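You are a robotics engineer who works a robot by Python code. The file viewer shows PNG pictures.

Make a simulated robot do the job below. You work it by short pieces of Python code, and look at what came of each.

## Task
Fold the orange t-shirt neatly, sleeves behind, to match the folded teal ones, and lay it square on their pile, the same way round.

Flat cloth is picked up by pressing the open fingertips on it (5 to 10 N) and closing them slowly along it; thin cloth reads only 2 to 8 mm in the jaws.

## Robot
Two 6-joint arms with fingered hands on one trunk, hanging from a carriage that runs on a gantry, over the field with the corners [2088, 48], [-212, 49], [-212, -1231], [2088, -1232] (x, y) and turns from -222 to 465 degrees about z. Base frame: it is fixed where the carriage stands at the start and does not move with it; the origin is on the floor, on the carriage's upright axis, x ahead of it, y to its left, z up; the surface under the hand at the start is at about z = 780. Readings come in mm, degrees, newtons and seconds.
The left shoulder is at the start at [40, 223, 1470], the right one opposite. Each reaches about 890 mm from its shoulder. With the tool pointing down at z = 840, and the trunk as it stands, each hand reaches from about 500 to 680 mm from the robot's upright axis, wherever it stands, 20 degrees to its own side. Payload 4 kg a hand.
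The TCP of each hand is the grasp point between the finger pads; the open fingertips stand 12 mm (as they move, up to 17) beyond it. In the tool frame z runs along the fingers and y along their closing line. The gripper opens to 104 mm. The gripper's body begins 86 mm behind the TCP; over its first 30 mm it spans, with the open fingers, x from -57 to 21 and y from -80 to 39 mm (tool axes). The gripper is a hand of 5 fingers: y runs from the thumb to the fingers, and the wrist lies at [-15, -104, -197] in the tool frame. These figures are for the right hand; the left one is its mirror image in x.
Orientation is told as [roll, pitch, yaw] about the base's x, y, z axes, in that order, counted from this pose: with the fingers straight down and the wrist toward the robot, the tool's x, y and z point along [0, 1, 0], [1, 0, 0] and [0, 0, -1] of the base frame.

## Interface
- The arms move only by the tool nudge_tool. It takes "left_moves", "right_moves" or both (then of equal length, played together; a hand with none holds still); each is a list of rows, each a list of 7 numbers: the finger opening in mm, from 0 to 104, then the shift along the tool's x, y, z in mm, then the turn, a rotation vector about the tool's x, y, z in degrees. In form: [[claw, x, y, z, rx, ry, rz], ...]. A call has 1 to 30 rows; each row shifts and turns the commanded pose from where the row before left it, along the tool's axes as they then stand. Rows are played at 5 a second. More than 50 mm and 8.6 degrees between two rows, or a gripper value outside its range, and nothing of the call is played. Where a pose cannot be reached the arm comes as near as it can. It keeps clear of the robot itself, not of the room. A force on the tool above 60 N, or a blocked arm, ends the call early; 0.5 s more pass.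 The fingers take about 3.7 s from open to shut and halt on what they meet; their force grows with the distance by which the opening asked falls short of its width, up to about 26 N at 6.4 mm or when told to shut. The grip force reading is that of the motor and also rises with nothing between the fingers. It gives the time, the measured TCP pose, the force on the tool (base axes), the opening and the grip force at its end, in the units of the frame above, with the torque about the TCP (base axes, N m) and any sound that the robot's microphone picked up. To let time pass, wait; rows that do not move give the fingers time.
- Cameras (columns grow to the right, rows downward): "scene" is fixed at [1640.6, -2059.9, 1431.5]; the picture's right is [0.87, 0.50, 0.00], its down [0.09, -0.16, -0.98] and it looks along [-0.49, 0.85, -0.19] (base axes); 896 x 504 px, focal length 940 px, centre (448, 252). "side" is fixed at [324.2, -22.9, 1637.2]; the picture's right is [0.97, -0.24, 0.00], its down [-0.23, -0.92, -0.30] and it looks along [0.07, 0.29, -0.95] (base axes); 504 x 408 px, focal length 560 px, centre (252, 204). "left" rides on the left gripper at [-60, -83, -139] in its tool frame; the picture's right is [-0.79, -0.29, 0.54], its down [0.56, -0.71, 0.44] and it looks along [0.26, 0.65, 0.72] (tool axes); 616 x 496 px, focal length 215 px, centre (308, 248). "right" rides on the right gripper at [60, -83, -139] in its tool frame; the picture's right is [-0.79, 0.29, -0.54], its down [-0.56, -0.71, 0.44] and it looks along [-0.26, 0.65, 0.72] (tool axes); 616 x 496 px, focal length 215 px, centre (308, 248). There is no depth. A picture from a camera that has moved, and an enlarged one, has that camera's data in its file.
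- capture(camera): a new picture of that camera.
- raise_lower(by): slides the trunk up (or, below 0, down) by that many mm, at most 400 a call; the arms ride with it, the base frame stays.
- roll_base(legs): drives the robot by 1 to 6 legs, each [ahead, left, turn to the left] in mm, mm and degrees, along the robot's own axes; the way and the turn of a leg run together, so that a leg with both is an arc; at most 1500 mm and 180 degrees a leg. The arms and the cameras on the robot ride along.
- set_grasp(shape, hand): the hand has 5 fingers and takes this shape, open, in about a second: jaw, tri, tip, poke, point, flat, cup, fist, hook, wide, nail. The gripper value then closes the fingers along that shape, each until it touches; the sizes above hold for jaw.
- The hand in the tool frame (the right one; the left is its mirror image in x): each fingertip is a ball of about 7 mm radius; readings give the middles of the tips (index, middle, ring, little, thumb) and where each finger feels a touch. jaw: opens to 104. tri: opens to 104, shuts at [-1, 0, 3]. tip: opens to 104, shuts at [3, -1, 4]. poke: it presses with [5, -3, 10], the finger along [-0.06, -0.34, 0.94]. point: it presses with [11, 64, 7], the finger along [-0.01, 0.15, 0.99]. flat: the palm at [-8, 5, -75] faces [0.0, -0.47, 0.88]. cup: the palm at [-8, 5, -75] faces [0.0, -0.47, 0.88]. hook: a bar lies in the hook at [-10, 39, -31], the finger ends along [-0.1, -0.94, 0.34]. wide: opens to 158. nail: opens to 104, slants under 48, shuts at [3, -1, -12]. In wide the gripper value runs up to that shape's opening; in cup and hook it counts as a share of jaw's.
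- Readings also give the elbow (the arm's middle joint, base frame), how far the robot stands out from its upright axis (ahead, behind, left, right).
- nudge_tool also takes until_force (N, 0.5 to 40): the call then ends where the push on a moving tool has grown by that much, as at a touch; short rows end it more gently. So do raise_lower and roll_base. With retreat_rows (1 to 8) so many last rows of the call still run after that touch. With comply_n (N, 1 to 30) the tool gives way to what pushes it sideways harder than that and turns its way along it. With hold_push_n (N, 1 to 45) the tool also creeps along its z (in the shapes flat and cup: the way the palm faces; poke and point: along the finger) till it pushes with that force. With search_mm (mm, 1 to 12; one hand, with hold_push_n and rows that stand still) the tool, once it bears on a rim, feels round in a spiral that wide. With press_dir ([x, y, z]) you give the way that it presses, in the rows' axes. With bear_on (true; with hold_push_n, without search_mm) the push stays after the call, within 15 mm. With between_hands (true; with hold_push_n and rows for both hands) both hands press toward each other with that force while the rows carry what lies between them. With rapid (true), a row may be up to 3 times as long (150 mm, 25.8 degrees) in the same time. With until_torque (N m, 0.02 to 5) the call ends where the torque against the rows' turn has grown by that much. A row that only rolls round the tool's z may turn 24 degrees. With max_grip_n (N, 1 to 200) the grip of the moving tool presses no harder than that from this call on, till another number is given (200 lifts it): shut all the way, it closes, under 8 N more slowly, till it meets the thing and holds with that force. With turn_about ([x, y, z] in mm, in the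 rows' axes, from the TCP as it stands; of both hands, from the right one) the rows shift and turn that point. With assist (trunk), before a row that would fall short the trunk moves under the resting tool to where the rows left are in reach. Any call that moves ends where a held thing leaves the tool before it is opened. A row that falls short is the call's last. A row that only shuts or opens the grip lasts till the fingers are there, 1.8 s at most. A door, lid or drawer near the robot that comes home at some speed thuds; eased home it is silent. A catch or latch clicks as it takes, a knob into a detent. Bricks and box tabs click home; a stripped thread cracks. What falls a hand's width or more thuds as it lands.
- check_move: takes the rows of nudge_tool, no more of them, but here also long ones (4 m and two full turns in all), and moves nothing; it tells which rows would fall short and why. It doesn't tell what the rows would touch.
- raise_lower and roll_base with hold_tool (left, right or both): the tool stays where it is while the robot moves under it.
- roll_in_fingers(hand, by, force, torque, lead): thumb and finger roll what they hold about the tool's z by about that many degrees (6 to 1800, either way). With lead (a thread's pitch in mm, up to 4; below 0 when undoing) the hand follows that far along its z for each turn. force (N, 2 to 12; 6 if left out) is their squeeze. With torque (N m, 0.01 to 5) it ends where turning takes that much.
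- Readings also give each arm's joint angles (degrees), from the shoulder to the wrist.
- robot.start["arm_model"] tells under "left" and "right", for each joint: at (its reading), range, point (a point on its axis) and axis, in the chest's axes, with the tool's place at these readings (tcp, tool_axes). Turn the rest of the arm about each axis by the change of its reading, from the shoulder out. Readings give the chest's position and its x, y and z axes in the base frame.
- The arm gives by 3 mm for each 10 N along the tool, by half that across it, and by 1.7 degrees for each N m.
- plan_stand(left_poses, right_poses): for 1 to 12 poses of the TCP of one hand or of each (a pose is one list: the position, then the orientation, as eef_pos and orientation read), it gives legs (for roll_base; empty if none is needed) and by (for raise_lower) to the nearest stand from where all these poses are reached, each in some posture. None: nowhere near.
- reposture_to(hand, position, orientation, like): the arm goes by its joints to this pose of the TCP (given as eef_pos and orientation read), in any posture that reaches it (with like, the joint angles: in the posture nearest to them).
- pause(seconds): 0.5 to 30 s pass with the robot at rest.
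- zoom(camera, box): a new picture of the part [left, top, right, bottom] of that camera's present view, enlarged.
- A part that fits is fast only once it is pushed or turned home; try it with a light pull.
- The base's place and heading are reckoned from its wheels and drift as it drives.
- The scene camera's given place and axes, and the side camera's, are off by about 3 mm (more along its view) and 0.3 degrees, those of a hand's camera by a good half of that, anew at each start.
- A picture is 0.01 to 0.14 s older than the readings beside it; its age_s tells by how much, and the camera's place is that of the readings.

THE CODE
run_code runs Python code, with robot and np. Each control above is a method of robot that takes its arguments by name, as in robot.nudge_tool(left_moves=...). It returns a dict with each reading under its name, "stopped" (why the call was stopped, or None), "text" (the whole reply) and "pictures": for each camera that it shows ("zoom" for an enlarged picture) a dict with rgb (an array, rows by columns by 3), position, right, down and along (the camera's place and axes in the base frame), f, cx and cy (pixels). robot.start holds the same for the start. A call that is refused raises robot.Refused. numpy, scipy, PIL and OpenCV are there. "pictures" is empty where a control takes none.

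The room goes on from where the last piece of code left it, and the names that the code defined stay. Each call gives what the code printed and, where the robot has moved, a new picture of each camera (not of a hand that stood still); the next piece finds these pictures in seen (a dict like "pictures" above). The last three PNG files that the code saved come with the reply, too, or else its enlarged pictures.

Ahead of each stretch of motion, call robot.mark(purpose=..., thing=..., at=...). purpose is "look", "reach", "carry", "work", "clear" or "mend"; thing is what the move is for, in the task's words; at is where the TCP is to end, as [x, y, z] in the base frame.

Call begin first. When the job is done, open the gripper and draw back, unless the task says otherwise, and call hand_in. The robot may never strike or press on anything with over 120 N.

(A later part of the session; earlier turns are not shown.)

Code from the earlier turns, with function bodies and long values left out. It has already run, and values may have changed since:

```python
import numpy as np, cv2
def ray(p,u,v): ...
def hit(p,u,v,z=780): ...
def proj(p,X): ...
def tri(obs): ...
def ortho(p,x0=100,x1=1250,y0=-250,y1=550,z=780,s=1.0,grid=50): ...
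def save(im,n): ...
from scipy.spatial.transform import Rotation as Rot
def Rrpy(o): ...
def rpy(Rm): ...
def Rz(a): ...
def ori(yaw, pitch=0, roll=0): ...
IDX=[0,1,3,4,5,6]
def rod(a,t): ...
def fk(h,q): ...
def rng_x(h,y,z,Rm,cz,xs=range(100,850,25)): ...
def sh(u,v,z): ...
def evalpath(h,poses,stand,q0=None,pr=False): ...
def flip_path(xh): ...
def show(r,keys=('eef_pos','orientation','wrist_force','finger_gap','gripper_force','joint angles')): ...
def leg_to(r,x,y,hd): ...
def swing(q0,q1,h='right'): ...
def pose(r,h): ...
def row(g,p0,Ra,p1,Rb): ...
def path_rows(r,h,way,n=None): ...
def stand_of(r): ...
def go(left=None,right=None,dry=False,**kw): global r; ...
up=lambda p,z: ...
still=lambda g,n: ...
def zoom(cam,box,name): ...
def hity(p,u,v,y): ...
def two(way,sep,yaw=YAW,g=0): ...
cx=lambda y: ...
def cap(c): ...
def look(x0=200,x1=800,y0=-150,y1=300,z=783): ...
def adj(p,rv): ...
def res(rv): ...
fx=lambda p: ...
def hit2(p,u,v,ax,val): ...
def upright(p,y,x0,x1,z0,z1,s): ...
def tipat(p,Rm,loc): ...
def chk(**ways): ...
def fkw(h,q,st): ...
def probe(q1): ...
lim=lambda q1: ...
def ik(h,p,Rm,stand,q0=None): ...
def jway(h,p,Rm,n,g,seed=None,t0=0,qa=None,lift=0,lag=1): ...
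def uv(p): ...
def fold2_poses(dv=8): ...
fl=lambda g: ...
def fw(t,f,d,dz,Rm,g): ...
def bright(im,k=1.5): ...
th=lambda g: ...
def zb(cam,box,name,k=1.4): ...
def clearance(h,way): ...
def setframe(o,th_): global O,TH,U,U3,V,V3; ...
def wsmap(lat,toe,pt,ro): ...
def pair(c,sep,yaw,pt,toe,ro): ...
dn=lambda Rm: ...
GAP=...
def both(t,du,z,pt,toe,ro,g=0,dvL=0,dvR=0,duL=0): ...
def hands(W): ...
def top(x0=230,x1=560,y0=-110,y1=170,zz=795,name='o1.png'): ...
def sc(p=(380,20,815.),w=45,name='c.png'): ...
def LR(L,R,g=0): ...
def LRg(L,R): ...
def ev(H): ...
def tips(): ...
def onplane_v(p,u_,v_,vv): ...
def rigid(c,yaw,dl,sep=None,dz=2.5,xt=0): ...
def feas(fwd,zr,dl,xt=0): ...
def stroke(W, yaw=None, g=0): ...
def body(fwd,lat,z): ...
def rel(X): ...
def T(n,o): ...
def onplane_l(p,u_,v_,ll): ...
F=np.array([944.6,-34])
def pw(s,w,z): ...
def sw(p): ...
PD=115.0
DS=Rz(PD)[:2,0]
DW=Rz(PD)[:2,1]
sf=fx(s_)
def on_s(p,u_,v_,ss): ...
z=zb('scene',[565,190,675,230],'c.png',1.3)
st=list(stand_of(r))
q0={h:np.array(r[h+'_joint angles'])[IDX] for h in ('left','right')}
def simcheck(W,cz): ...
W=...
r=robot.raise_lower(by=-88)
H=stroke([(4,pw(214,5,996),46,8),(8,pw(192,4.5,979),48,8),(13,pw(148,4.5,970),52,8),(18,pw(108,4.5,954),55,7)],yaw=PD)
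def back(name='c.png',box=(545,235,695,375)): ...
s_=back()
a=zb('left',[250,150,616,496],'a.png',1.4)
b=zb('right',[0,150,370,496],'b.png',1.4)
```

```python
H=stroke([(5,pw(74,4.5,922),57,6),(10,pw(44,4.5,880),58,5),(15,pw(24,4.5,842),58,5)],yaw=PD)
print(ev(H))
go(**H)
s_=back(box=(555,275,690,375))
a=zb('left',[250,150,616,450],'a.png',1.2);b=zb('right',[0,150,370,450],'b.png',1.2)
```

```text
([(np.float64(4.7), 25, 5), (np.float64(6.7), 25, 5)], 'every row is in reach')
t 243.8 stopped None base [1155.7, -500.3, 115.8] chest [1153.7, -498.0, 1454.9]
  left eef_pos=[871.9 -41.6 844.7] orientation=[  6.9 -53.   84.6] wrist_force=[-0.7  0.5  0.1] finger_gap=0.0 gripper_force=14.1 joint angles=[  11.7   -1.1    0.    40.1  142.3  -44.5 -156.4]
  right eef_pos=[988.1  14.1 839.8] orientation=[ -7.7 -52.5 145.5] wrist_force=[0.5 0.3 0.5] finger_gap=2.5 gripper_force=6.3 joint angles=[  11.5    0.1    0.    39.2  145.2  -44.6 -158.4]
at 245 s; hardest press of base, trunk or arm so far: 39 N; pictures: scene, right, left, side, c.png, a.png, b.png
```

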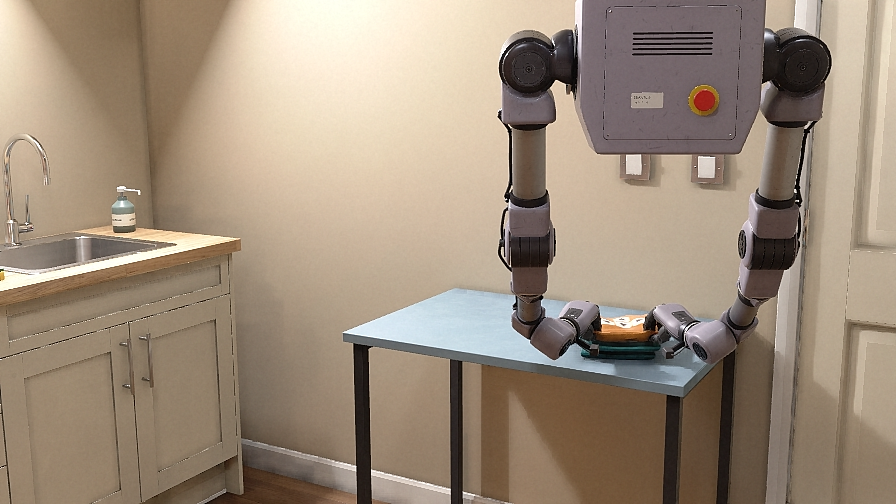

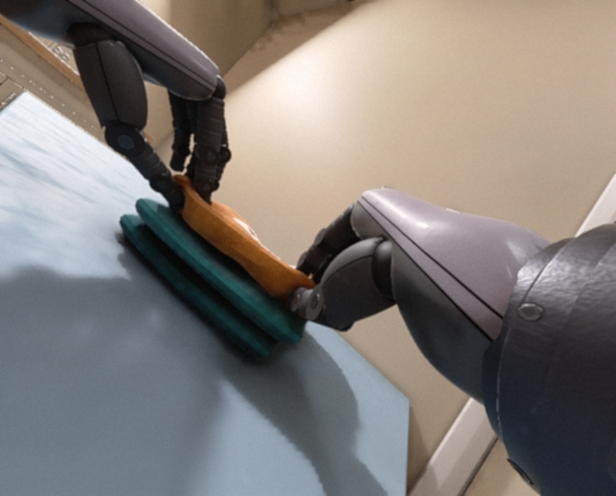

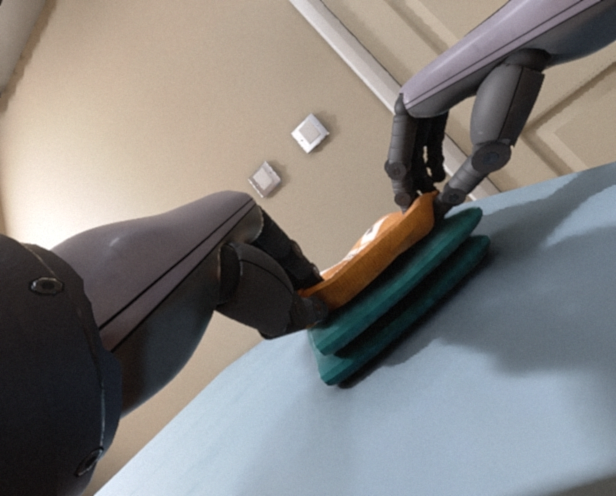

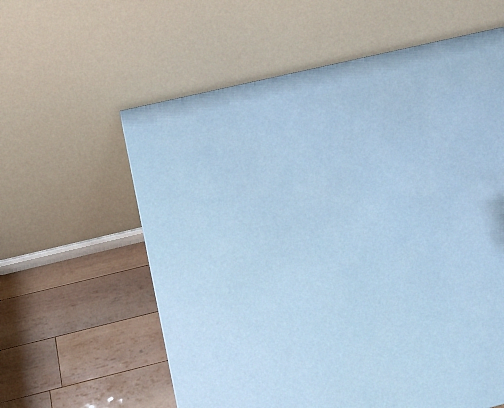

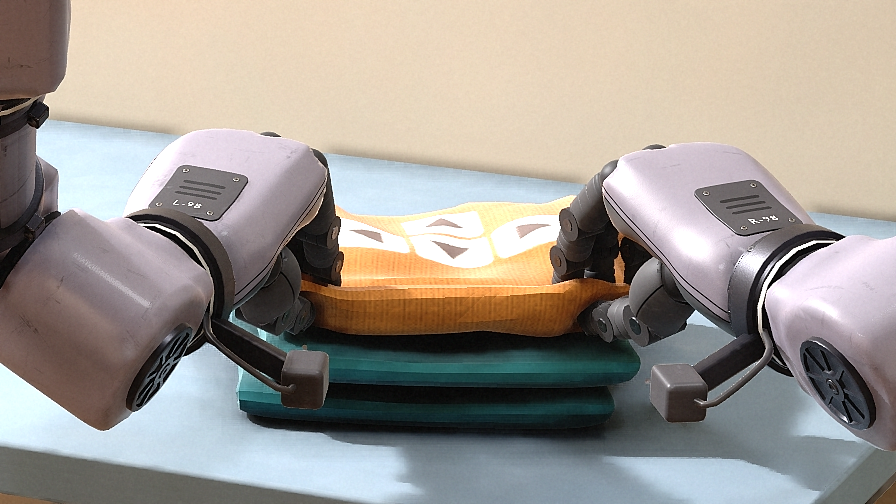

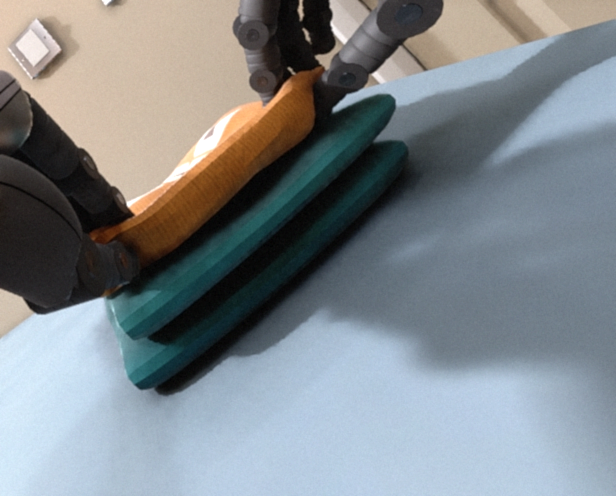

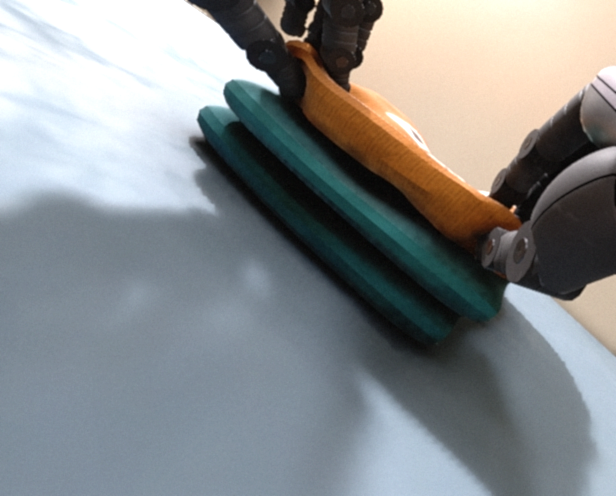

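```python
def T(n,o):
    X,e=tri(o);print(n,sw(X).round(1),X[2].round(1),[np.round(x).tolist() for x in e])
T('teal top L',[(a,133,335),(b,228,88)]);T('teal top R',[(a,392,103),(b,490,314)])
T('teal low L',[(a,140,383),(b,202,113)]);T('teal low R',[(a,405,147),(b,437,338)])
T('or L',[(a,92,237),(b,290,44)]);T('or R',[(a,322,70),(b,520,222)])
# the orange fold ridge in the middle: epipolar search
for ua,va in ((185,180),(230,137)):
    d=ray(a,ua,va);
    for zz in (836,842,848):
        X=hit(a,ua,va,zz);print((ua,va),zz,sw(X).round(),proj(b,X).round(),proj(fx(s_),X).round())
for h in ('left','right'):
    p,R=pose(r,h);t=np.array(r[h+'_fingertips'])@R.T+p;print(h,[np.r_[sw(x),x[2]].round().tolist() for x in t])
m=robot.start['arm_model']['left'];print(m['range'])
s_=zb('scene',[590,305,660,365],'c.png',1.0)
```

```text
teal top L [ 6.7 88.7] 811.6 [[-2.0, -3.0], [-3.0, 2.0]]
teal top R [  5.6 -76.1] 813.0 [[-2.0, -1.0], [-2.0, 2.0]]
teal low L [15.1 98.6] 792.1 [[-2.0, -2.0], [-2.0, 1.0]]
teal low R [  5.7 -65.2] 792.9 [[-1.0, -0.0], [-0.0, 1.0]]
or L [ 5.6 78.1] 850.0 [[2.0, 3.0], [2.0, -2.0]]
or R [  8.9 -62.7] 847.9 [[-4.0, -4.0], [-4.0, 5.0]]
(185, 180) 836 [141. -14.] [469. 202.] [464. 238.]
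(185, 180) 842 [57. 14.] [414. 154.] [423. 271.]
(185, 180) 848 [-28.  41.] [296.  53.] [378. 305.]
(230, 137) 836 [ 221. -112.] [559. 269.] [646. 200.]
(230, 137) 842 [113. -56.] [511. 228.] [558. 242.]
(230, 137) 848 [6. 0.] [406. 139.] [462. 287.]
left [[28.0, 61.0, 845.0], [35.0, 74.0, 846.0], [36.0, 92.0, 847.0], [33.0, 111.0, 856.0], [20.0, 74.0, 833.0]]
right [[31.0, -50.0, 845.0], [37.0, -65.0, 845.0], [37.0, -83.0, 843.0], [36.0, -102.0, 854.0], [23.0, -62.0, 833.0]]
[[-66.0, 170.0], [-23.0, 147.0], [0.0, 0.0], [2.0, 144.0], [-164.0, 164.0], [-115.0, 115.0], [-172.0, 172.0]]
at 248 s; hardest press of base, trunk or arm so far: 39 N; pictures: c.png
```

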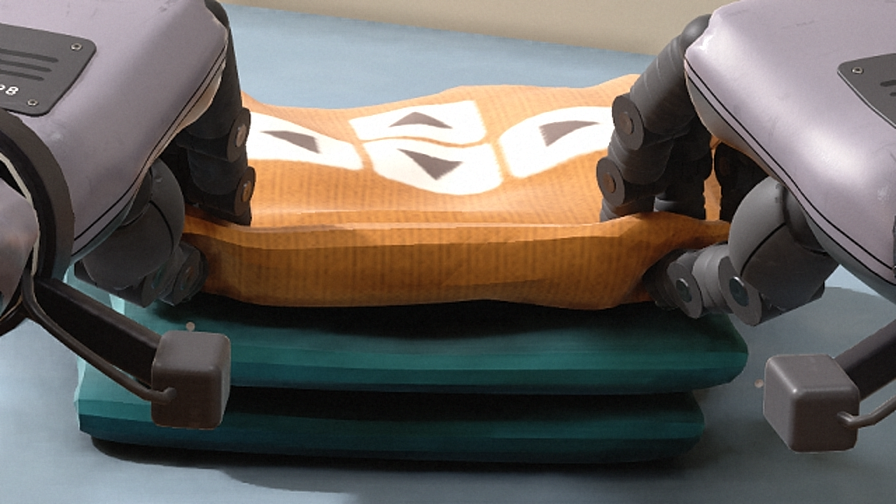

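```python
c1=pw(20,4.0,838)
def opened(c,dl,xt,g):
    A,B=rigid(c,PD,dl,xt=xt)
    return [(P+R@np.array([0,g/2,0]),R) for P,R in (A,B)]
Lw=[];Rw=[]
for t,c,dl,xt,g in ((2,c1,58,5,0),(4,c1,58,5,12),(10,c1,58,5,44),(16,pw(-22,4,840),56,5,52)):
    A,B=opened(c,dl,xt,g if g>0 else 0);Lw.append((t,A[0],A[1],g));Rw.append((t,B[0],B[1],g))
for t,s,w,z,pt,toe,ro,g in ((22,-5,100,905,42,24,14,60),(30,70,125,965,24,24,14,60)):
    Lw.append((t,pw(s,6+w,z),ori(PD-toe,pt,-ro),g));Rw.append((t,pw(s,6-w,z),ori(PD+toe,pt,ro),g))
H=dict(left=Lw,right=Rw);print(ev(H))
for h in H:
    rows,poses=path_rows(r,h,H[h]);A=np.array(rows);print(h,np.linalg.norm(A[:,1:4],axis=1).max().round(1),np.linalg.norm(A[:,4:],axis=1).max().round(1))
    print([np.r_[sw(p+R@np.array(th(g))),(p+R@np.array(th(g)))[2]].round().tolist() for (p,R),g in zip(poses,A[:,0])][::2])
```

```text
([(np.float64(7.6), 31, 12), (np.float64(9.4), 30, 13)], 'every row is in reach')
left 16.0 3.1
[[20.0, 70.0, 834.0], [18.0, 70.0, 833.0], [19.0, 69.0, 833.0], [20.0, 69.0, 834.0], [20.0, 69.0, 834.0], [16.0, 69.0, 834.0], [-0.0, 68.0, 834.0], [-18.0, 68.0, 834.0], [-28.0, 73.0, 838.0], [-31.0, 89.0, 852.0], [-30.0, 108.0, 870.0], [-26.0, 122.0, 886.0], [-14.0, 132.0, 903.0], [3.0, 139.0, 921.0], [27.0, 143.0, 938.0]]
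right 15.4 3.1
[[20.0, -62.0, 829.0], [18.0, -62.0, 828.0], [19.0, -61.0, 828.0], [20.0, -61.0, 829.0], [20.0, -61.0, 829.0], [15.0, -61.0, 829.0], [-1.0, -59.0, 829.0], [-19.0, -59.0, 829.0], [-26.0, -67.0, 834.0], [-31.0, -83.0, 849.0], [-31.0, -100.0, 869.0], [-24.0, -107.0, 887.0], [-12.0, -113.0, 904.0], [5.0, -121.0, 921.0], [27.0, -128.0, 939.0]]
at 250 s; hardest press of base, trunk or arm so far: 39 N; pictures: scene, side
```

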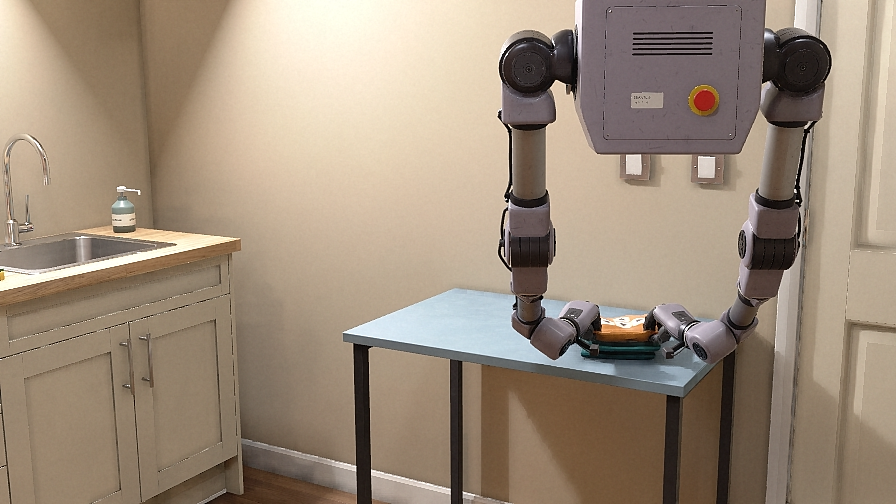

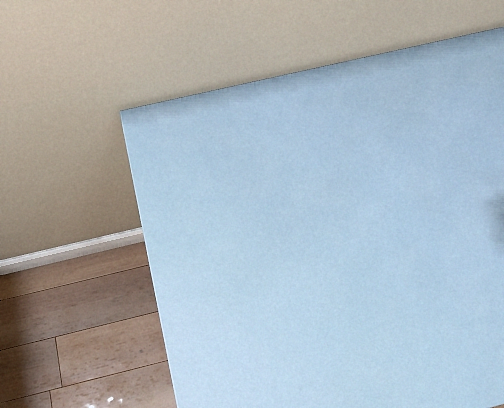

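```python
robot.mark(purpose='clear',thing='orange t-shirt',at=[float(x) for x in pw(70,131,965)])
go(left=Lw[:4],right=Rw[:4],max_grip_n=200)
s_=zb('scene',[580,300,670,365],'c.png',1.0)
a=zb('left',[250,150,616,450],'a.png',1.2);b=zb('right',[0,150,370,450],'b.png',1.2)
```

```text
t 254.2 stopped None base [1155.7, -500.3, 115.8] chest [1153.8, -498.2, 1454.9]
  left eef_pos=[893.8 -66.7 862.4] orientation=[  5.5 -50.8  86.2] wrist_force=[-0.8 -0.5 -0.6] finger_gap=50.2 gripper_force=0.1 joint angles=[  -0.6   -3.4    0.    64.4  129.2  -33.  -142.4]
  right eef_pos=[995.5 -19.2 857. ] orientation=[ -6.  -50.9 144.2] wrist_force=[ 1.3  0.4 -0.5] finger_gap=51.0 gripper_force=0.1 joint angles=[  -0.6   -1.5    0.    62.6  134.1  -33.9 -145.7]
at 254 s; hardest press of base, trunk or arm so far: 39 N; pictures: scene, right, left, side, c.png, a.png, b.png
```

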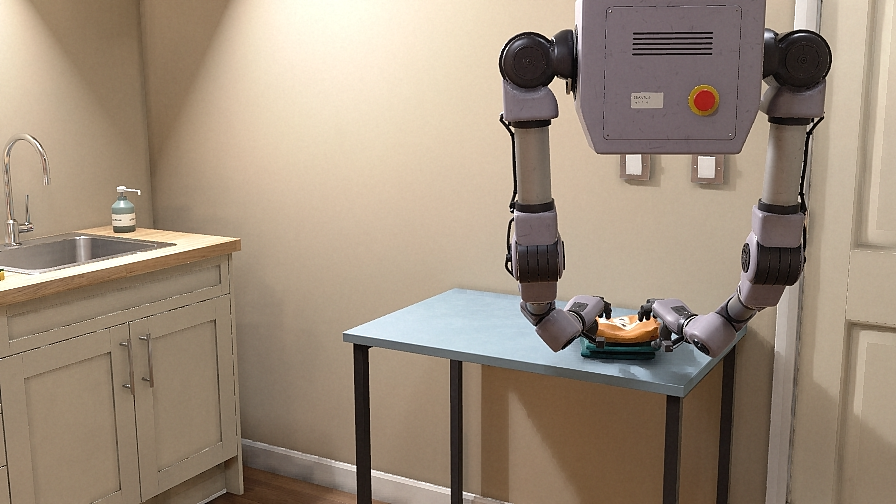

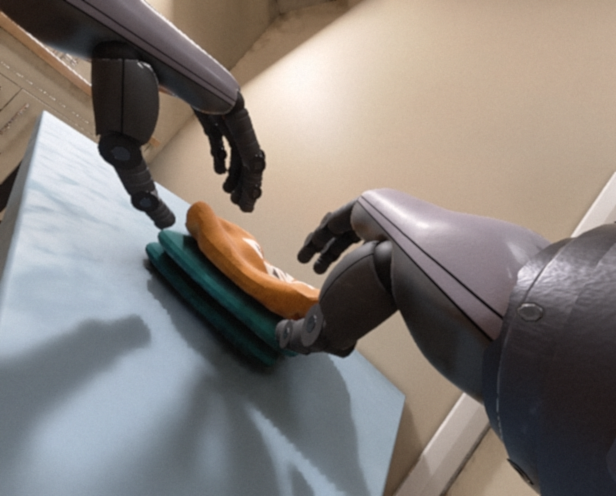

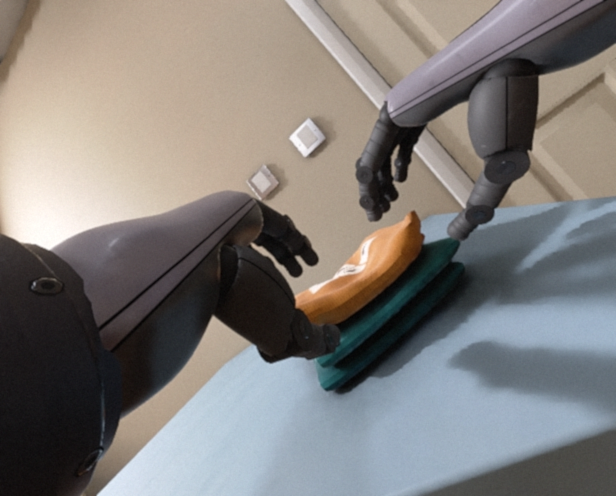

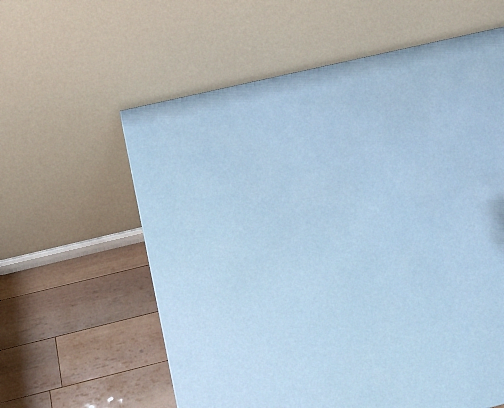

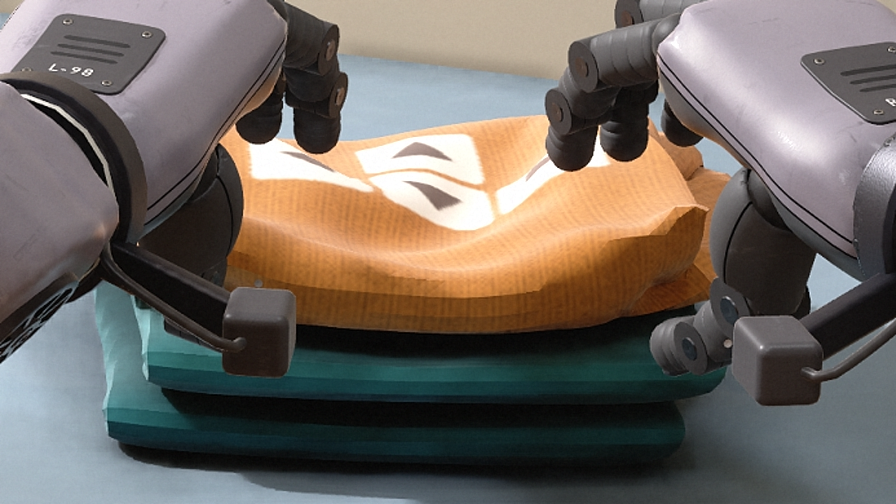

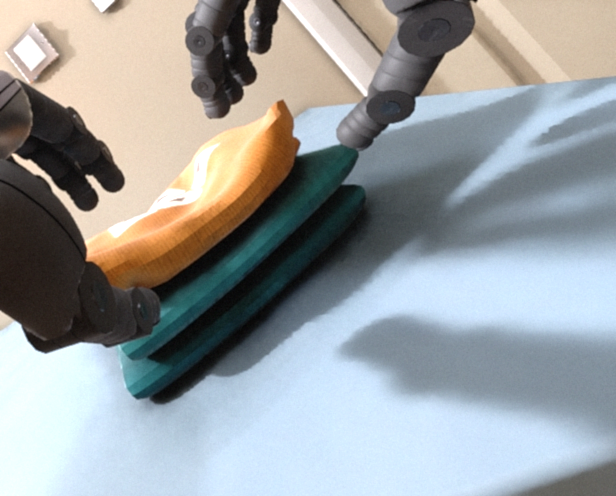

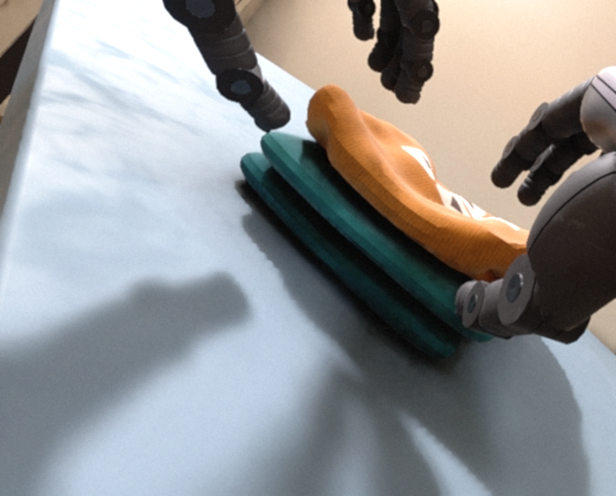

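```python
def PWH(W):
    return dict(left=[(t,pw(s,6+w,z),ori(PD-toe,pt,-ro),g) for t,s,w,z,pt,toe,ro,g in W],right=[(t,pw(s,6-w,z),ori(PD+toe,pt,ro),g) for t,s,w,z,pt,toe,ro,g in W])
H=PWH([(5,15,88,915,44,26,10,54),(11,95,115,955,30,24,12,56),(17,170,125,965,18,22,14,56)]);print(ev(H))
go(**H)
def portho(p,z,s0=-50,s1=270,w0=-130,w1=140,k=3.0,grid=50):
    ws=np.arange(w1,w0,-1/k);ss=np.arange(s1,s0,-1/k);Wg,Sg=np.meshgrid(ws,ss)
    X=np.concatenate([F+Sg[...,None]*DS+Wg[...,None]*DW,np.full(Sg.shape+(1,),float(z))],-1)
    u=proj(p,X).astype(np.float32)
    im=cv2.remap(np.ascontiguousarray(p['rgb']),u[...,0]-.5,u[...,1]-.5,cv2.INTER_CUBIC);ov=im.copy()
    for g in range(-200,400,grid):
        cv2.line(ov,(int((w1-g)*k),0),(int((w1-g)*k),im.shape[0]),(255,255,255),1);cv2.line(ov,(0,int((s1-g)*k)),(im.shape[1],int((s1-g)*k)),(255,255,255),1)
    im=cv2.addWeighted(im,.75,ov,.25,0)
    for g in range(-200,400,grid):
        cv2.putText(im,str(g),(int((w1-g)*k)+2,12),0,.4,(255,255,0),1);cv2.putText(im,str(g),(2,int((s1-g)*k)-2),0,.4,(255,255,0),1)
    return im
s_=zb('scene',[570,300,670,368],'c.png',1.0)
```

```text
([(np.float64(7.2), 30, 15), (np.float64(9.0), 29, 15)], 'every row is in reach')
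t 258.2 stopped None base [1155.7, -500.3, 115.8] chest [1153.8, -498.2, 1454.9]
  left eef_pos=[754.1  65.1 965.3] orientation=[-13.8 -18.1  92.9] wrist_force=[-0.3 -0.2 -0.7] finger_gap=54.5 gripper_force=0.0 joint angles=[ 32.3  -4.    0.   57.9  36.7 -46.3 -34.7]
  right eef_pos=[979.3 170.3 965. ] orientation=[ 14.2 -17.8 137.2] wrist_force=[0.3 0.3 0.3] finger_gap=55.0 gripper_force=0.0 joint angles=[ 31.2  -2.4   0.   59.7  37.3 -46.9 -33.3]
at 258 s; hardest press of base, trunk or arm so far: 39 N; pictures: scene, right, left, side, c.png
```

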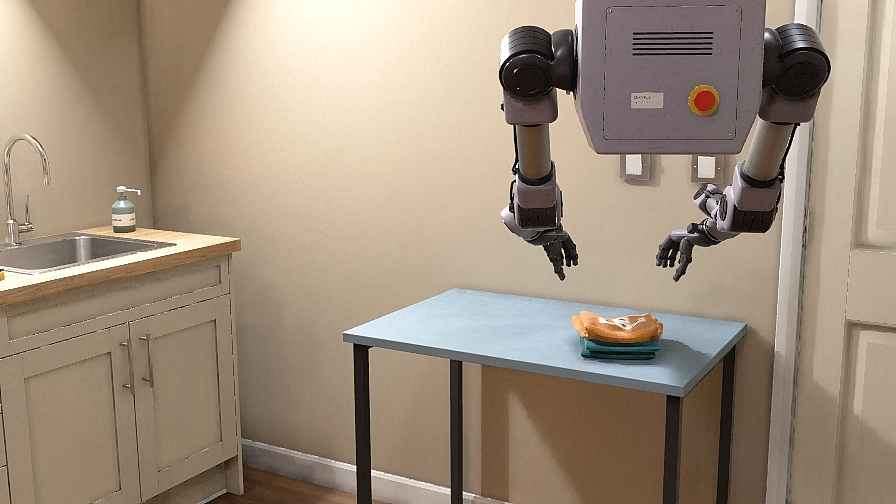

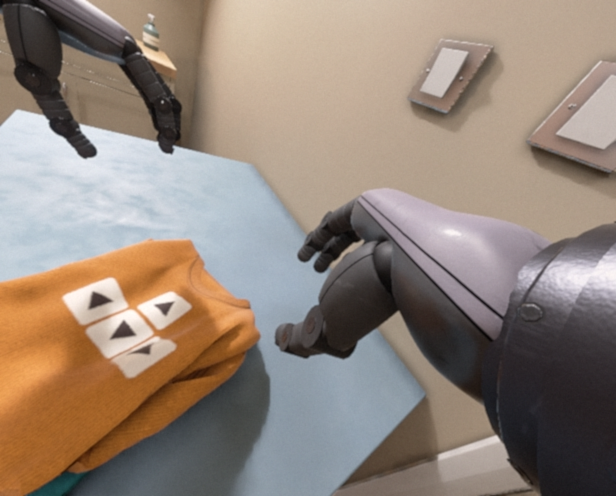

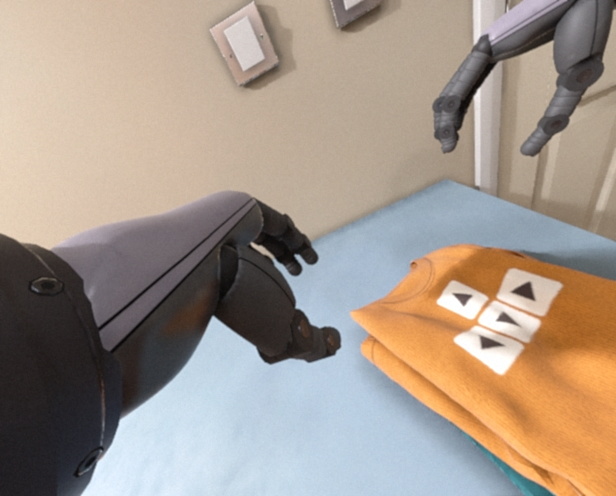

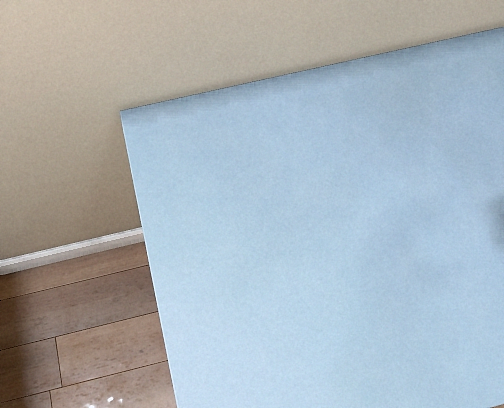

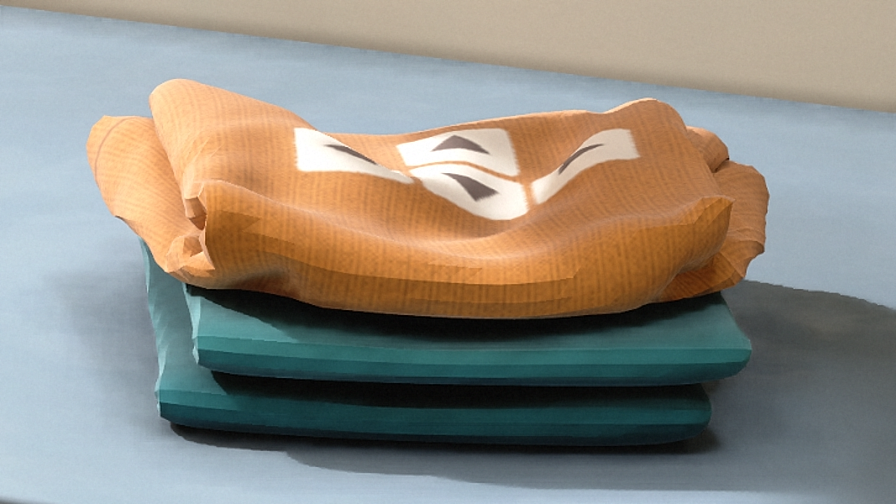

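```python
a=zb('left',[320,225,616,496],'a.png',1.0);b=zb('right',[0,225,300,496],'b.png',1.0)
save(np.hstack([portho(a,840,k=2.2),portho(b,840,k=2.2)]),'o.png')
```

```text
at 258 s; hardest press of base, trunk or arm so far: 39 N; pictures: a.png, b.png, o.png
```

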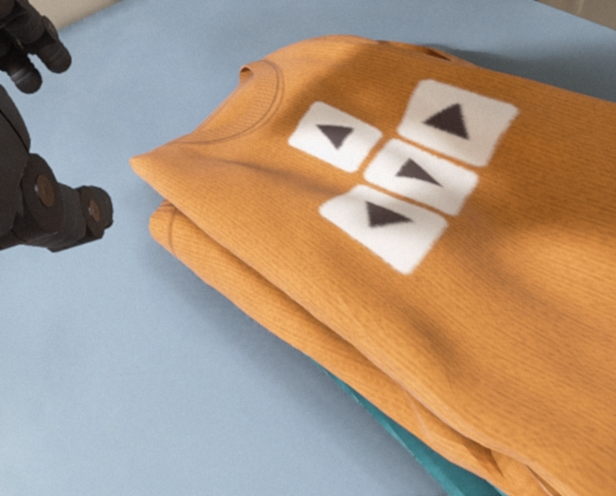

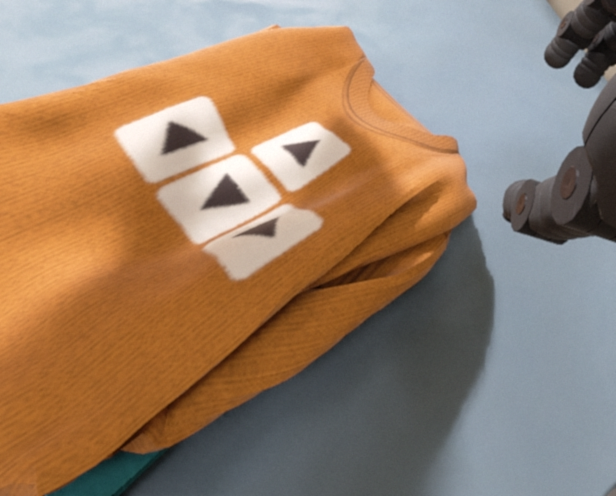

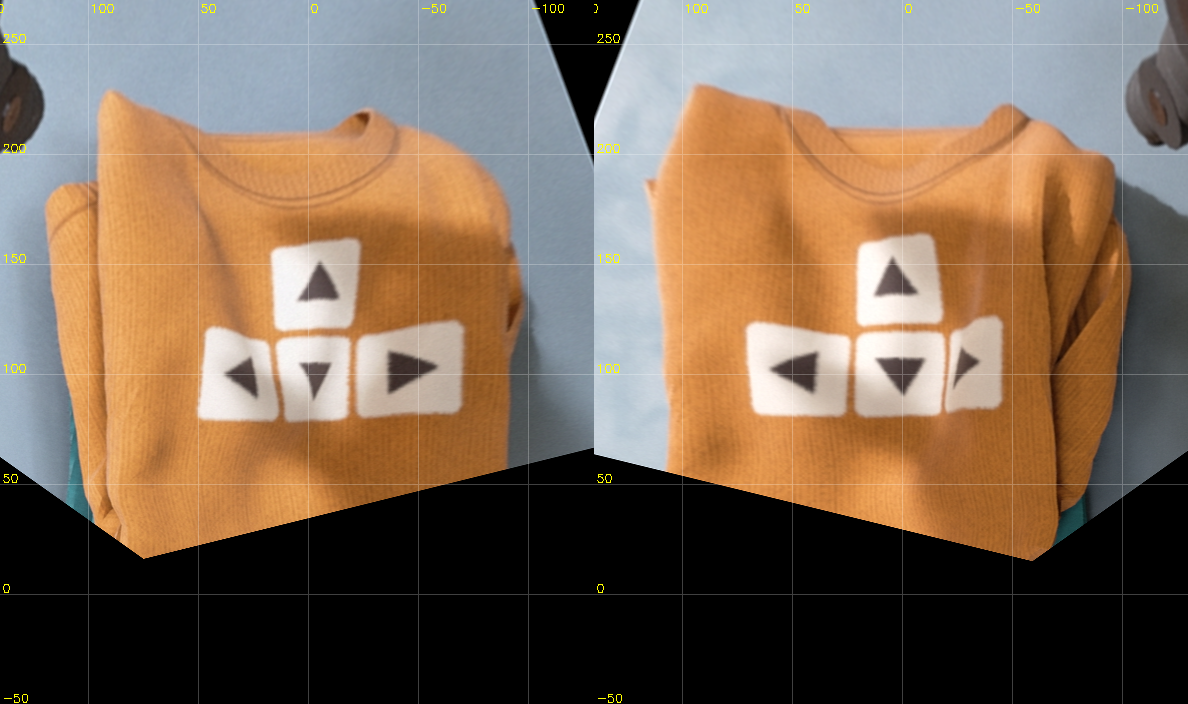

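```python
sf=fx(s_)
T('L shoulder',[(a,131,160),(b,349,27)])
T('R collar tip',[(a,243,70),(b,456,140)])
T('neck front',[(a,268,112),(b,360,122)])
T('key up TL',[(a,288,141),(b,316,121)]);T('key up TR',[(a,317,100),(b,352,149)])
T('keyL BL',[(a,408,275),(b,113,131)]);T('keyL TL',[(a,318,209),(b,210,96)])
T('keyR BR',[(a,520,108),(b,238,281)]);T('keyR TR',[(a,421,78),(b,324,222)])
T('keyM BL',[(a,455,216),(b,157,192)]);T('keyM BR',[(a,479,176),(b,197,245)])
T('hem L',[(a,165,205),(b,275,26)])
T('hem L scene',[(a,152,222),(sf,92,135)])
T('hem R scene',[(b,432,268),(sf,765,185)])
T('fold R corner',[(b,22,487),(sf,722,202)])
for n,(u_,v_,ss) in dict(hemLout=(87,150,180),hemLbot=(115,215,150),hemRout=(768,200,150),hemRbot=(760,255,110),foldL=(200,185,10),foldR=(733,200,10),foldmidtop=(460,262,8),foldmidbot=(460,318,15),tealtop=(460,345,8),tealL=(140,240,195),shL=(180,80,220),shR=(655,100,190)).items(): print(n,on_s(sf,u_,v_,ss))
```

```text
L shoulder [229.2  90.5] 841.2 [[-2.0, -2.0], [-2.0, 1.0]]
R collar tip [235.8 -40.9] 818.7 [[-2.0, -2.0], [-2.0, 2.0]]
neck front [179.4   2.2] 841.2 [[-0.0, -0.0], [-0.0, 0.0]]
key up TL [157.   16.6] 843.2 [[-2.0, -1.0], [-2.0, 1.0]]
key up TR [158.5 -17.5] 848.9 [[-2.0, -1.0], [-2.0, 1.0]]
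keyL BL [78.9 55.3] 853.6 [[-3.0, -2.0], [-3.0, 1.0]]
keyL TL [117.4  52.8] 858.0 [[-3.0, -2.0], [-3.0, 1.0]]
keyR BR [ 81.2 -51.7] 858.6 [[-4.0, -2.0], [-4.0, 3.0]]
keyR TR [119.4 -51.7] 859.3 [[-1.0, -0.0], [-1.0, 1.0]]
keyM BL [79.  14.7] 848.0 [[-4.0, -2.0], [-4.0, 2.0]]
keyM BR [ 81.  -17.1] 840.2 [[-2.0, -1.0], [-2.0, 2.0]]
hem L [178.5 102. ] 852.3 [[-1.0, -1.0], [-1.0, 0.0]]
hem L scene [187.5 113.3] 832.4 [[-2.0, 2.0], [4.0, -1.0]]
hem R scene [ 155.5 -104. ] 827.0 [[2.0, 4.0], [-7.0, -2.0]]
fold R corner [ 20.2 -70.3] 857.6 [[2.0, 13.0], [-10.0, -4.0]]
hemLout [180.  116.8 828.8]
hemLbot [150.  108.6 814.3]
hemRout [ 150.  -106.6  822.7]
hemRbot [110.  -98.8 814.8]
foldL [ 10.   89.4 862.3]
foldR [ 10.  -75.5 859.9]
foldmidtop [  8.    8.4 839.1]
foldmidbot [ 15.    7.2 819. ]
tealtop [  8.    7.7 812.2]
tealL [195.   97.7 793.4]
shL [220.   83.6 843.6]
shR [190.  -73.7 846.3]
at 258 s; hardest press of base, trunk or arm so far: 39 N; pictures: none, as the robot has not moved
```

```python
robot.mark(purpose='work',thing='orange t-shirt',at=[float(x) for x in pw(110,60,880)])
try:
    r=robot.set_grasp(shape='flat',hand='both')
except robot.Refused as e:
    print('refused',e)
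    r=robot.set_grasp(shape='flat',hand='left');r=robot.set_grasp(shape='flat',hand='right')
GAP.update(left=104,right=104);show(r)
nT=np.array([0,-.471,.882]);fT=np.array([0,.882,.471])
for h in ('left','right'):
    t=np.array(r[h+'_fingertips']);print(h,r[h+'_shape'],np.c_[t[:,0],t@fT,t@nT].round().tolist())
for n,p in dict(palm=(-8,5,-75),wrist=(-15,-104,-197),cam=(60,-83,-139)).items(): print(n,p[0],round(np.dot(p,fT)),round(np.dot(p,nT)))
zb('scene',[490,190,770,370],'c.png',1.3);
```

```text
refused no such shape or hand
t 260.0 stopped None base [1155.7, -500.3, 115.8] chest [1153.8, -498.2, 1454.9]
  left eef_pos=[754.1  65.  965.3] orientation=[-13.8 -18.2  92.9] wrist_force=[-0.6 -0.5 -0.4] finger_gap=0.0 gripper_force=0.1 joint angles=[ 32.2  -4.    0.   57.9  36.7 -46.3 -34.7]
  right eef_pos=[979.4 170.2 965. ] orientation=[ 14.2 -17.8 137.1] wrist_force=[0.5 0.2 0.3] finger_gap=96.0 gripper_force=0.1 joint angles=[ 31.2  -2.4   0.   59.8  37.3 -46.9 -33.3]
left flat [[-16.0, 74.0, -65.0], [10.0, 84.0, -66.0], [35.0, 73.0, -67.0], [59.0, 48.0, -65.0], [-41.0, 29.0, -68.0]]
right flat [[15.0, 72.0, -62.0], [-10.0, 84.0, -65.0], [-35.0, 73.0, -62.0], [-58.0, 47.0, -59.0], [47.0, 25.0, -65.0]]
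palm -8 -31 -69
wrist -15 -185 -125
cam 60 -139 -84
at 260 s; hardest press of base, trunk or arm so far: 39 N; pictures: scene, right, left, side, c.png
```

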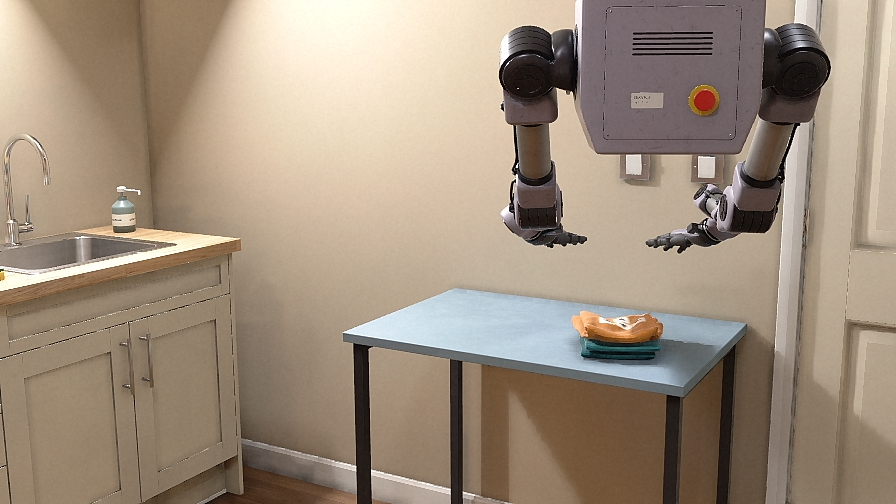

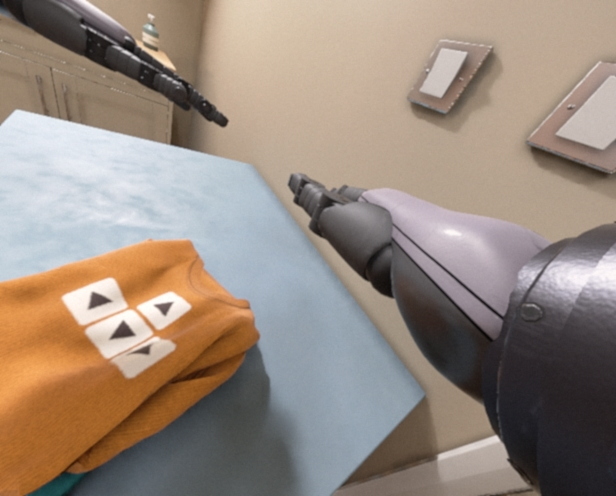

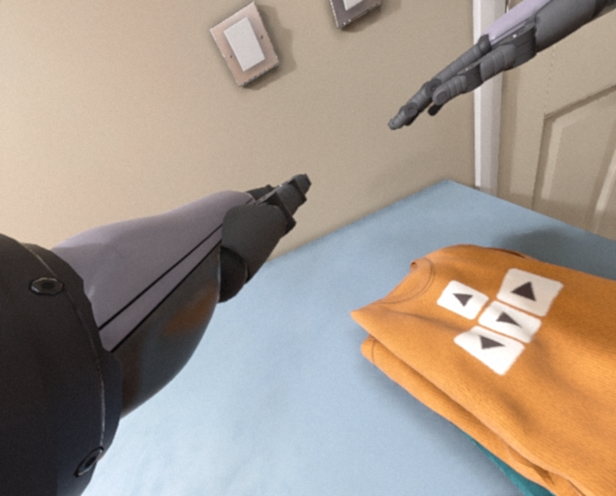

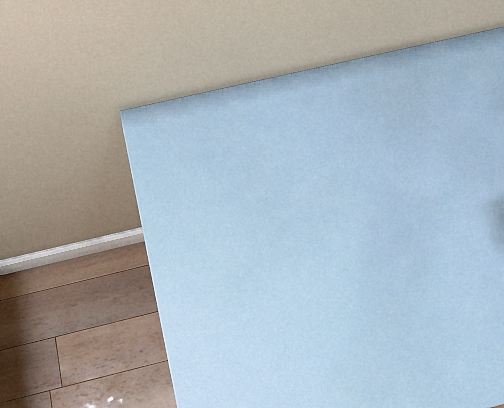

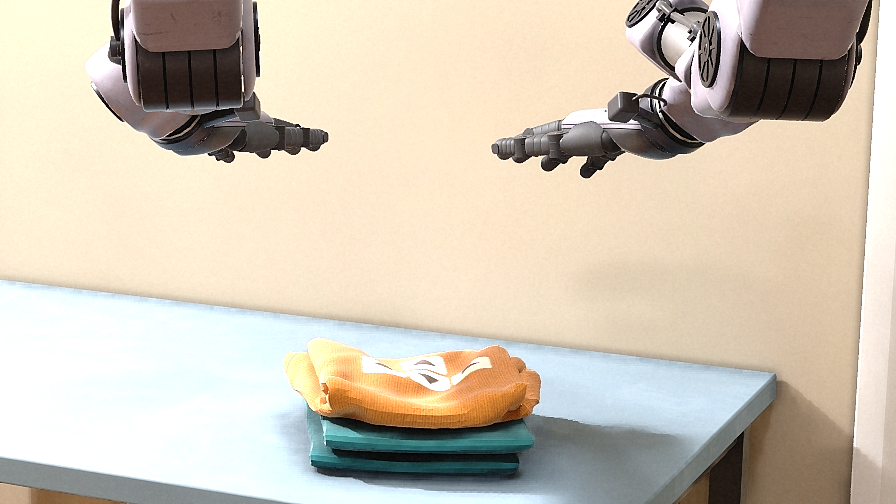

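```python
Z=np.array([0,0,1.])
def flatR(h,tau,psi,sup):
    """fingers tau below level, toed in by psi; sup=0 palm down, 90 palm inward"""
    sg=1 if h=='right' else -1
    Rm=Rz(PD+sg*psi)@Rot.from_euler('y',tau,degrees=True).as_matrix()@Rot.from_euler('x',sg*sup,degrees=True).as_matrix()
    f=Rm[:,0];n=-Rm[:,2]
    y=.882*f-.471*n;z=.471*f+.882*n;x=np.cross(y,z)
    M=np.c_[x,y,z];u_,_,vt=np.linalg.svd(M);return u_@vt
def loc(h,x,f,n): return np.array([x if h=='right' else -x,0,0])+f*fT+n*nT
FT=dict(index=(15,73,-65),middle=(-10,84,-66),ring=(-35,73,-66),little=(-58,48,-65),thumb=(45,27,-67),palm=(-8,-31,-69),cam=(60,-139,-84),wrist=(-15,-185,-125))
def fpose(h,ref,p,tau,psi,sup):
    R=flatR(h,tau,psi,sup);return p-R@loc(h,*FT[ref]),R
def desc(h,P,R): return {k:np.r_[sw(P+R@loc(h,*v)),(P+R@loc(h,*v))[2]].round().astype(int).tolist() for k,v in FT.items()}
st=stand_of(r);q0={h:np.array(r[h+'_joint angles'])[IDX] for h in ('left','right')}
for tau,psi,sup in ((43,0,90),(43,10,90),(43,10,75),(43,15,100),(35,15,80),(43,20,70),(50,25,90)):
    out=[]
    for h,s,ws in (('left',148,(135,90)),('right',135,(-122,-74))):
        for w in ws:
            P,R=fpose(h,'ring',pw(s,w,828),tau,psi,sup);q,e,mg,pts=ik(h,P,R,st,q0[h]);out.append((round(float(e),1),round(float(mg))))
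    print(tau,psi,sup,out,q.round());print('   ',desc(h,P,R))
```

```text
43 0 90 [(0.0, 3), (0.0, -1), (0.0, 3), (0.0, -2)] [ 19. -14.  58.  22. -34.  65.]
    {'index': [169, -73, 865], 'middle': [160, -74, 839], 'ring': [135, -74, 828], 'little': [101, -73, 828], 'thumb': [156, -75, 918], 'palm': [77, -77, 919], 'cam': [45, -92, 1042], 'wrist': [-40, -133, 1019]}
43 10 90 [(0.0, 8), (0.0, 3), (0.0, 7), (0.0, 2)] [ 21. -10.  58.  34. -42.  52.]
    {'index': [168, -67, 865], 'middle': [160, -70, 839], 'ring': [135, -74, 828], 'little': [101, -79, 828], 'thumb': [156, -71, 918], 'palm': [79, -87, 919], 'cam': [49, -107, 1042], 'wrist': [-27, -162, 1019]}
43 10 75 [(0.0, 7), (0.0, 3), (0.0, 6), (0.0, 1)] [ 22. -11.  57.  26. -46.  44.]
    {'index': [165, -55, 863], 'middle': [158, -63, 838], 'ring': [135, -74, 828], 'little': [103, -85, 829], 'thumb': [151, -51, 916], 'palm': [77, -80, 919], 'cam': [46, -82, 1043], 'wrist': [-19, -154, 1029]}
43 15 100 [(0.0, 11), (0.0, 6), (0.0, 10), (0.0, 5)] [ 21.  -7.  57.  44. -43.  52.]
    {'index': [170, -73, 864], 'middle': [160, -72, 839], 'ring': [135, -74, 828], 'little': [101, -78, 829], 'thumb': [158, -83, 917], 'palm': [81, -96, 918], 'cam': [54, -131, 1039], 'wrist': [-25, -181, 1011]}
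35 15 80 [(0.0, 10), (0.0, 5), (0.0, 9), (0.0, 4)] [ 19.  -8.  58.  43. -43.  30.]
    {'index': [160, -57, 868], 'middle': [156, -64, 842], 'ring': [135, -74, 828], 'little': [103, -86, 824], 'thumb': [139, -60, 919], 'palm': [67, -90, 910], 'cam': [21, -106, 1029], 'wrist': [-38, -177, 1000]}
43 20 70 [(0.0, 11), (0.0, 7), (0.0, 10), (0.0, 6)] [ 25.  -9.  53.  32. -54.  29.]
    {'index': [159, -46, 862], 'middle': [155, -58, 838], 'ring': [135, -74, 828], 'little': [106, -92, 829], 'thumb': [143, -43, 915], 'palm': [78, -88, 918], 'cam': [45, -90, 1042], 'wrist': [-1, -175, 1032]}
50 25 90 [(0.0, 15), (0.0, 11), (0.0, 15), (0.0, 10)] [ 31.  -6.  47.  40. -57.  43.]
    {'index': [169, -57, 860], 'middle': [159, -63, 836], 'ring': [135, -74, 828], 'little': [104, -87, 832], 'thumb': [164, -62, 915], 'palm': [94, -96, 925], 'cam': [85, -117, 1051], 'wrist': [24, -191, 1038]}
at 260 s; hardest press of base, trunk or arm so far: 39 N; pictures: none, as the robot has not moved
```

```python
def FH(L,R,ref='ring'):
    return {h:[(t,)+fpose(h,ref,pw(s,w,z),tau,psi,sup)+(104,) for t,s,w,z,tau,psi,sup in W] for h,W in (('left',L),('right',R))}
for h in ('left','right'): print(desc(h,*pose(r,h)))
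H=FH([(9,185,145,925,28,14,58),(16,150,142,850,42,10,92),(20,148,134,825,43,10,95)],
     [(9,178,-132,925,28,14,58),(16,138,-130,850,42,10,92),(20,135,-122,825,43,10,95)])
print(ev(H))
for h in H:
    rows,poses=path_rows(r,h,H[h]);A=np.array(rows);print(h,np.linalg.norm(A[:,1:4],axis=1).max().round(1),np.linalg.norm(A[:,4:],axis=1).max().round(1),clearance(h,H[h])[0].max())
    print([desc(h,*x)['little'] for x in poses[::2]])
```

```text
{'index': [243, 91, 1020], 'middle': [264, 108, 1013], 'ring': [265, 135, 1009], 'little': [253, 167, 1007], 'thumb': [191, 87, 1036], 'palm': [164, 161, 1035], 'cam': [44, 155, 1082], 'wrist': [47, 247, 1111]}
{'index': [243, -79, 1019], 'middle': [264, -95, 1012], 'ring': [265, -122, 1008], 'little': [254, -154, 1006], 'thumb': [191, -75, 1035], 'palm': [165, -149, 1034], 'cam': [46, -143, 1082], 'wrist': [49, -235, 1112]}
([(np.float64(6.1), 42, 7), (np.float64(6.6), 43, 8)], 'every row is in reach')
left 13.9 6.0 -58.0
[[241, 167, 999], [217, 167, 981], [194, 165, 961], [173, 164, 940], [157, 164, 919], [145, 163, 900], [134, 159, 879], [122, 151, 859], [116, 144, 844], [115, 140, 832]]
right 14.8 6.0 120.0
[[241, -154, 998], [214, -153, 980], [188, -152, 960], [166, -151, 940], [150, -151, 919], [138, -150, 900], [125, -146, 879], [111, -139, 859], [104, -132, 844], [102, -128, 832]]
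at 260 s; hardest press of base, trunk or arm so far: 39 N; pictures: scene, side
```

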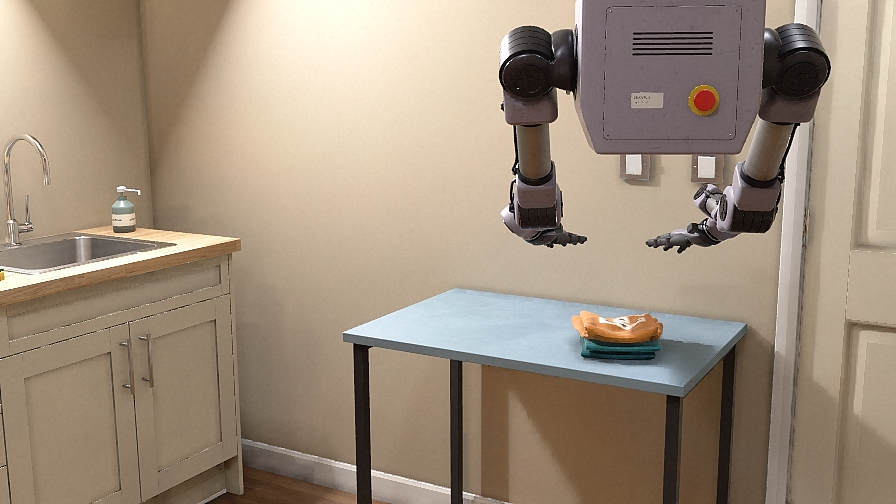

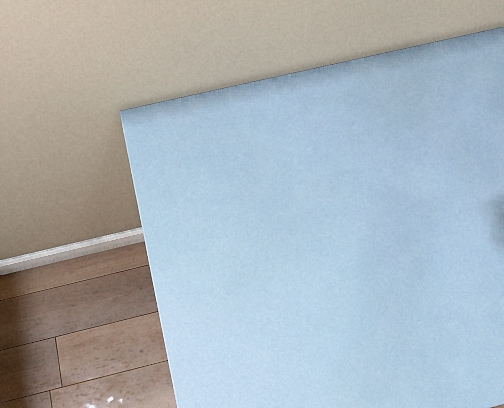

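```python
go(**H)
for h in ('left','right'):
    p,R=pose(r,h);t=np.array(r[h+'_fingertips'])@R.T+p;print(h,[np.r_[sw(x),x[2]].round().tolist() for x in t])
s_=zb('scene',[560,295,680,368],'c.png',1.1)
```

```text
t 264.5 stopped None base [1155.7, -500.3, 115.8] chest [1153.9, -498.1, 1454.9]
  left eef_pos=[828.6  34.5 905. ] orientation=[-69.8  39.4 142.1] wrist_force=[-1.2 -0.7 -0.7] finger_gap=0.0 gripper_force=0.1 joint angles=[ 24.2  -5.5   0.   53.1  43.5 -42.5  49.7]
  right eef_pos=[962.   83.7 903.7] orientation=[69.7 39.1 87.6] wrist_force=[0.8 1.1 1.2] finger_gap=0.0 gripper_force=0.1 joint angles=[ 19.9  -4.4   0.   59.5  42.4 -43.2  52.3]
left [[183.0, 131.0, 862.0], [172.0, 131.0, 836.0], [148.0, 134.0, 825.0], [113.0, 135.0, 825.0], [168.0, 139.0, 911.0]]
right [[170.0, -122.0, 861.0], [161.0, -122.0, 835.0], [137.0, -123.0, 824.0], [101.0, -128.0, 823.0], [154.0, -128.0, 911.0]]
at 265 s; hardest press of base, trunk or arm so far: 39 N; pictures: scene, right, left, side, c.png
```

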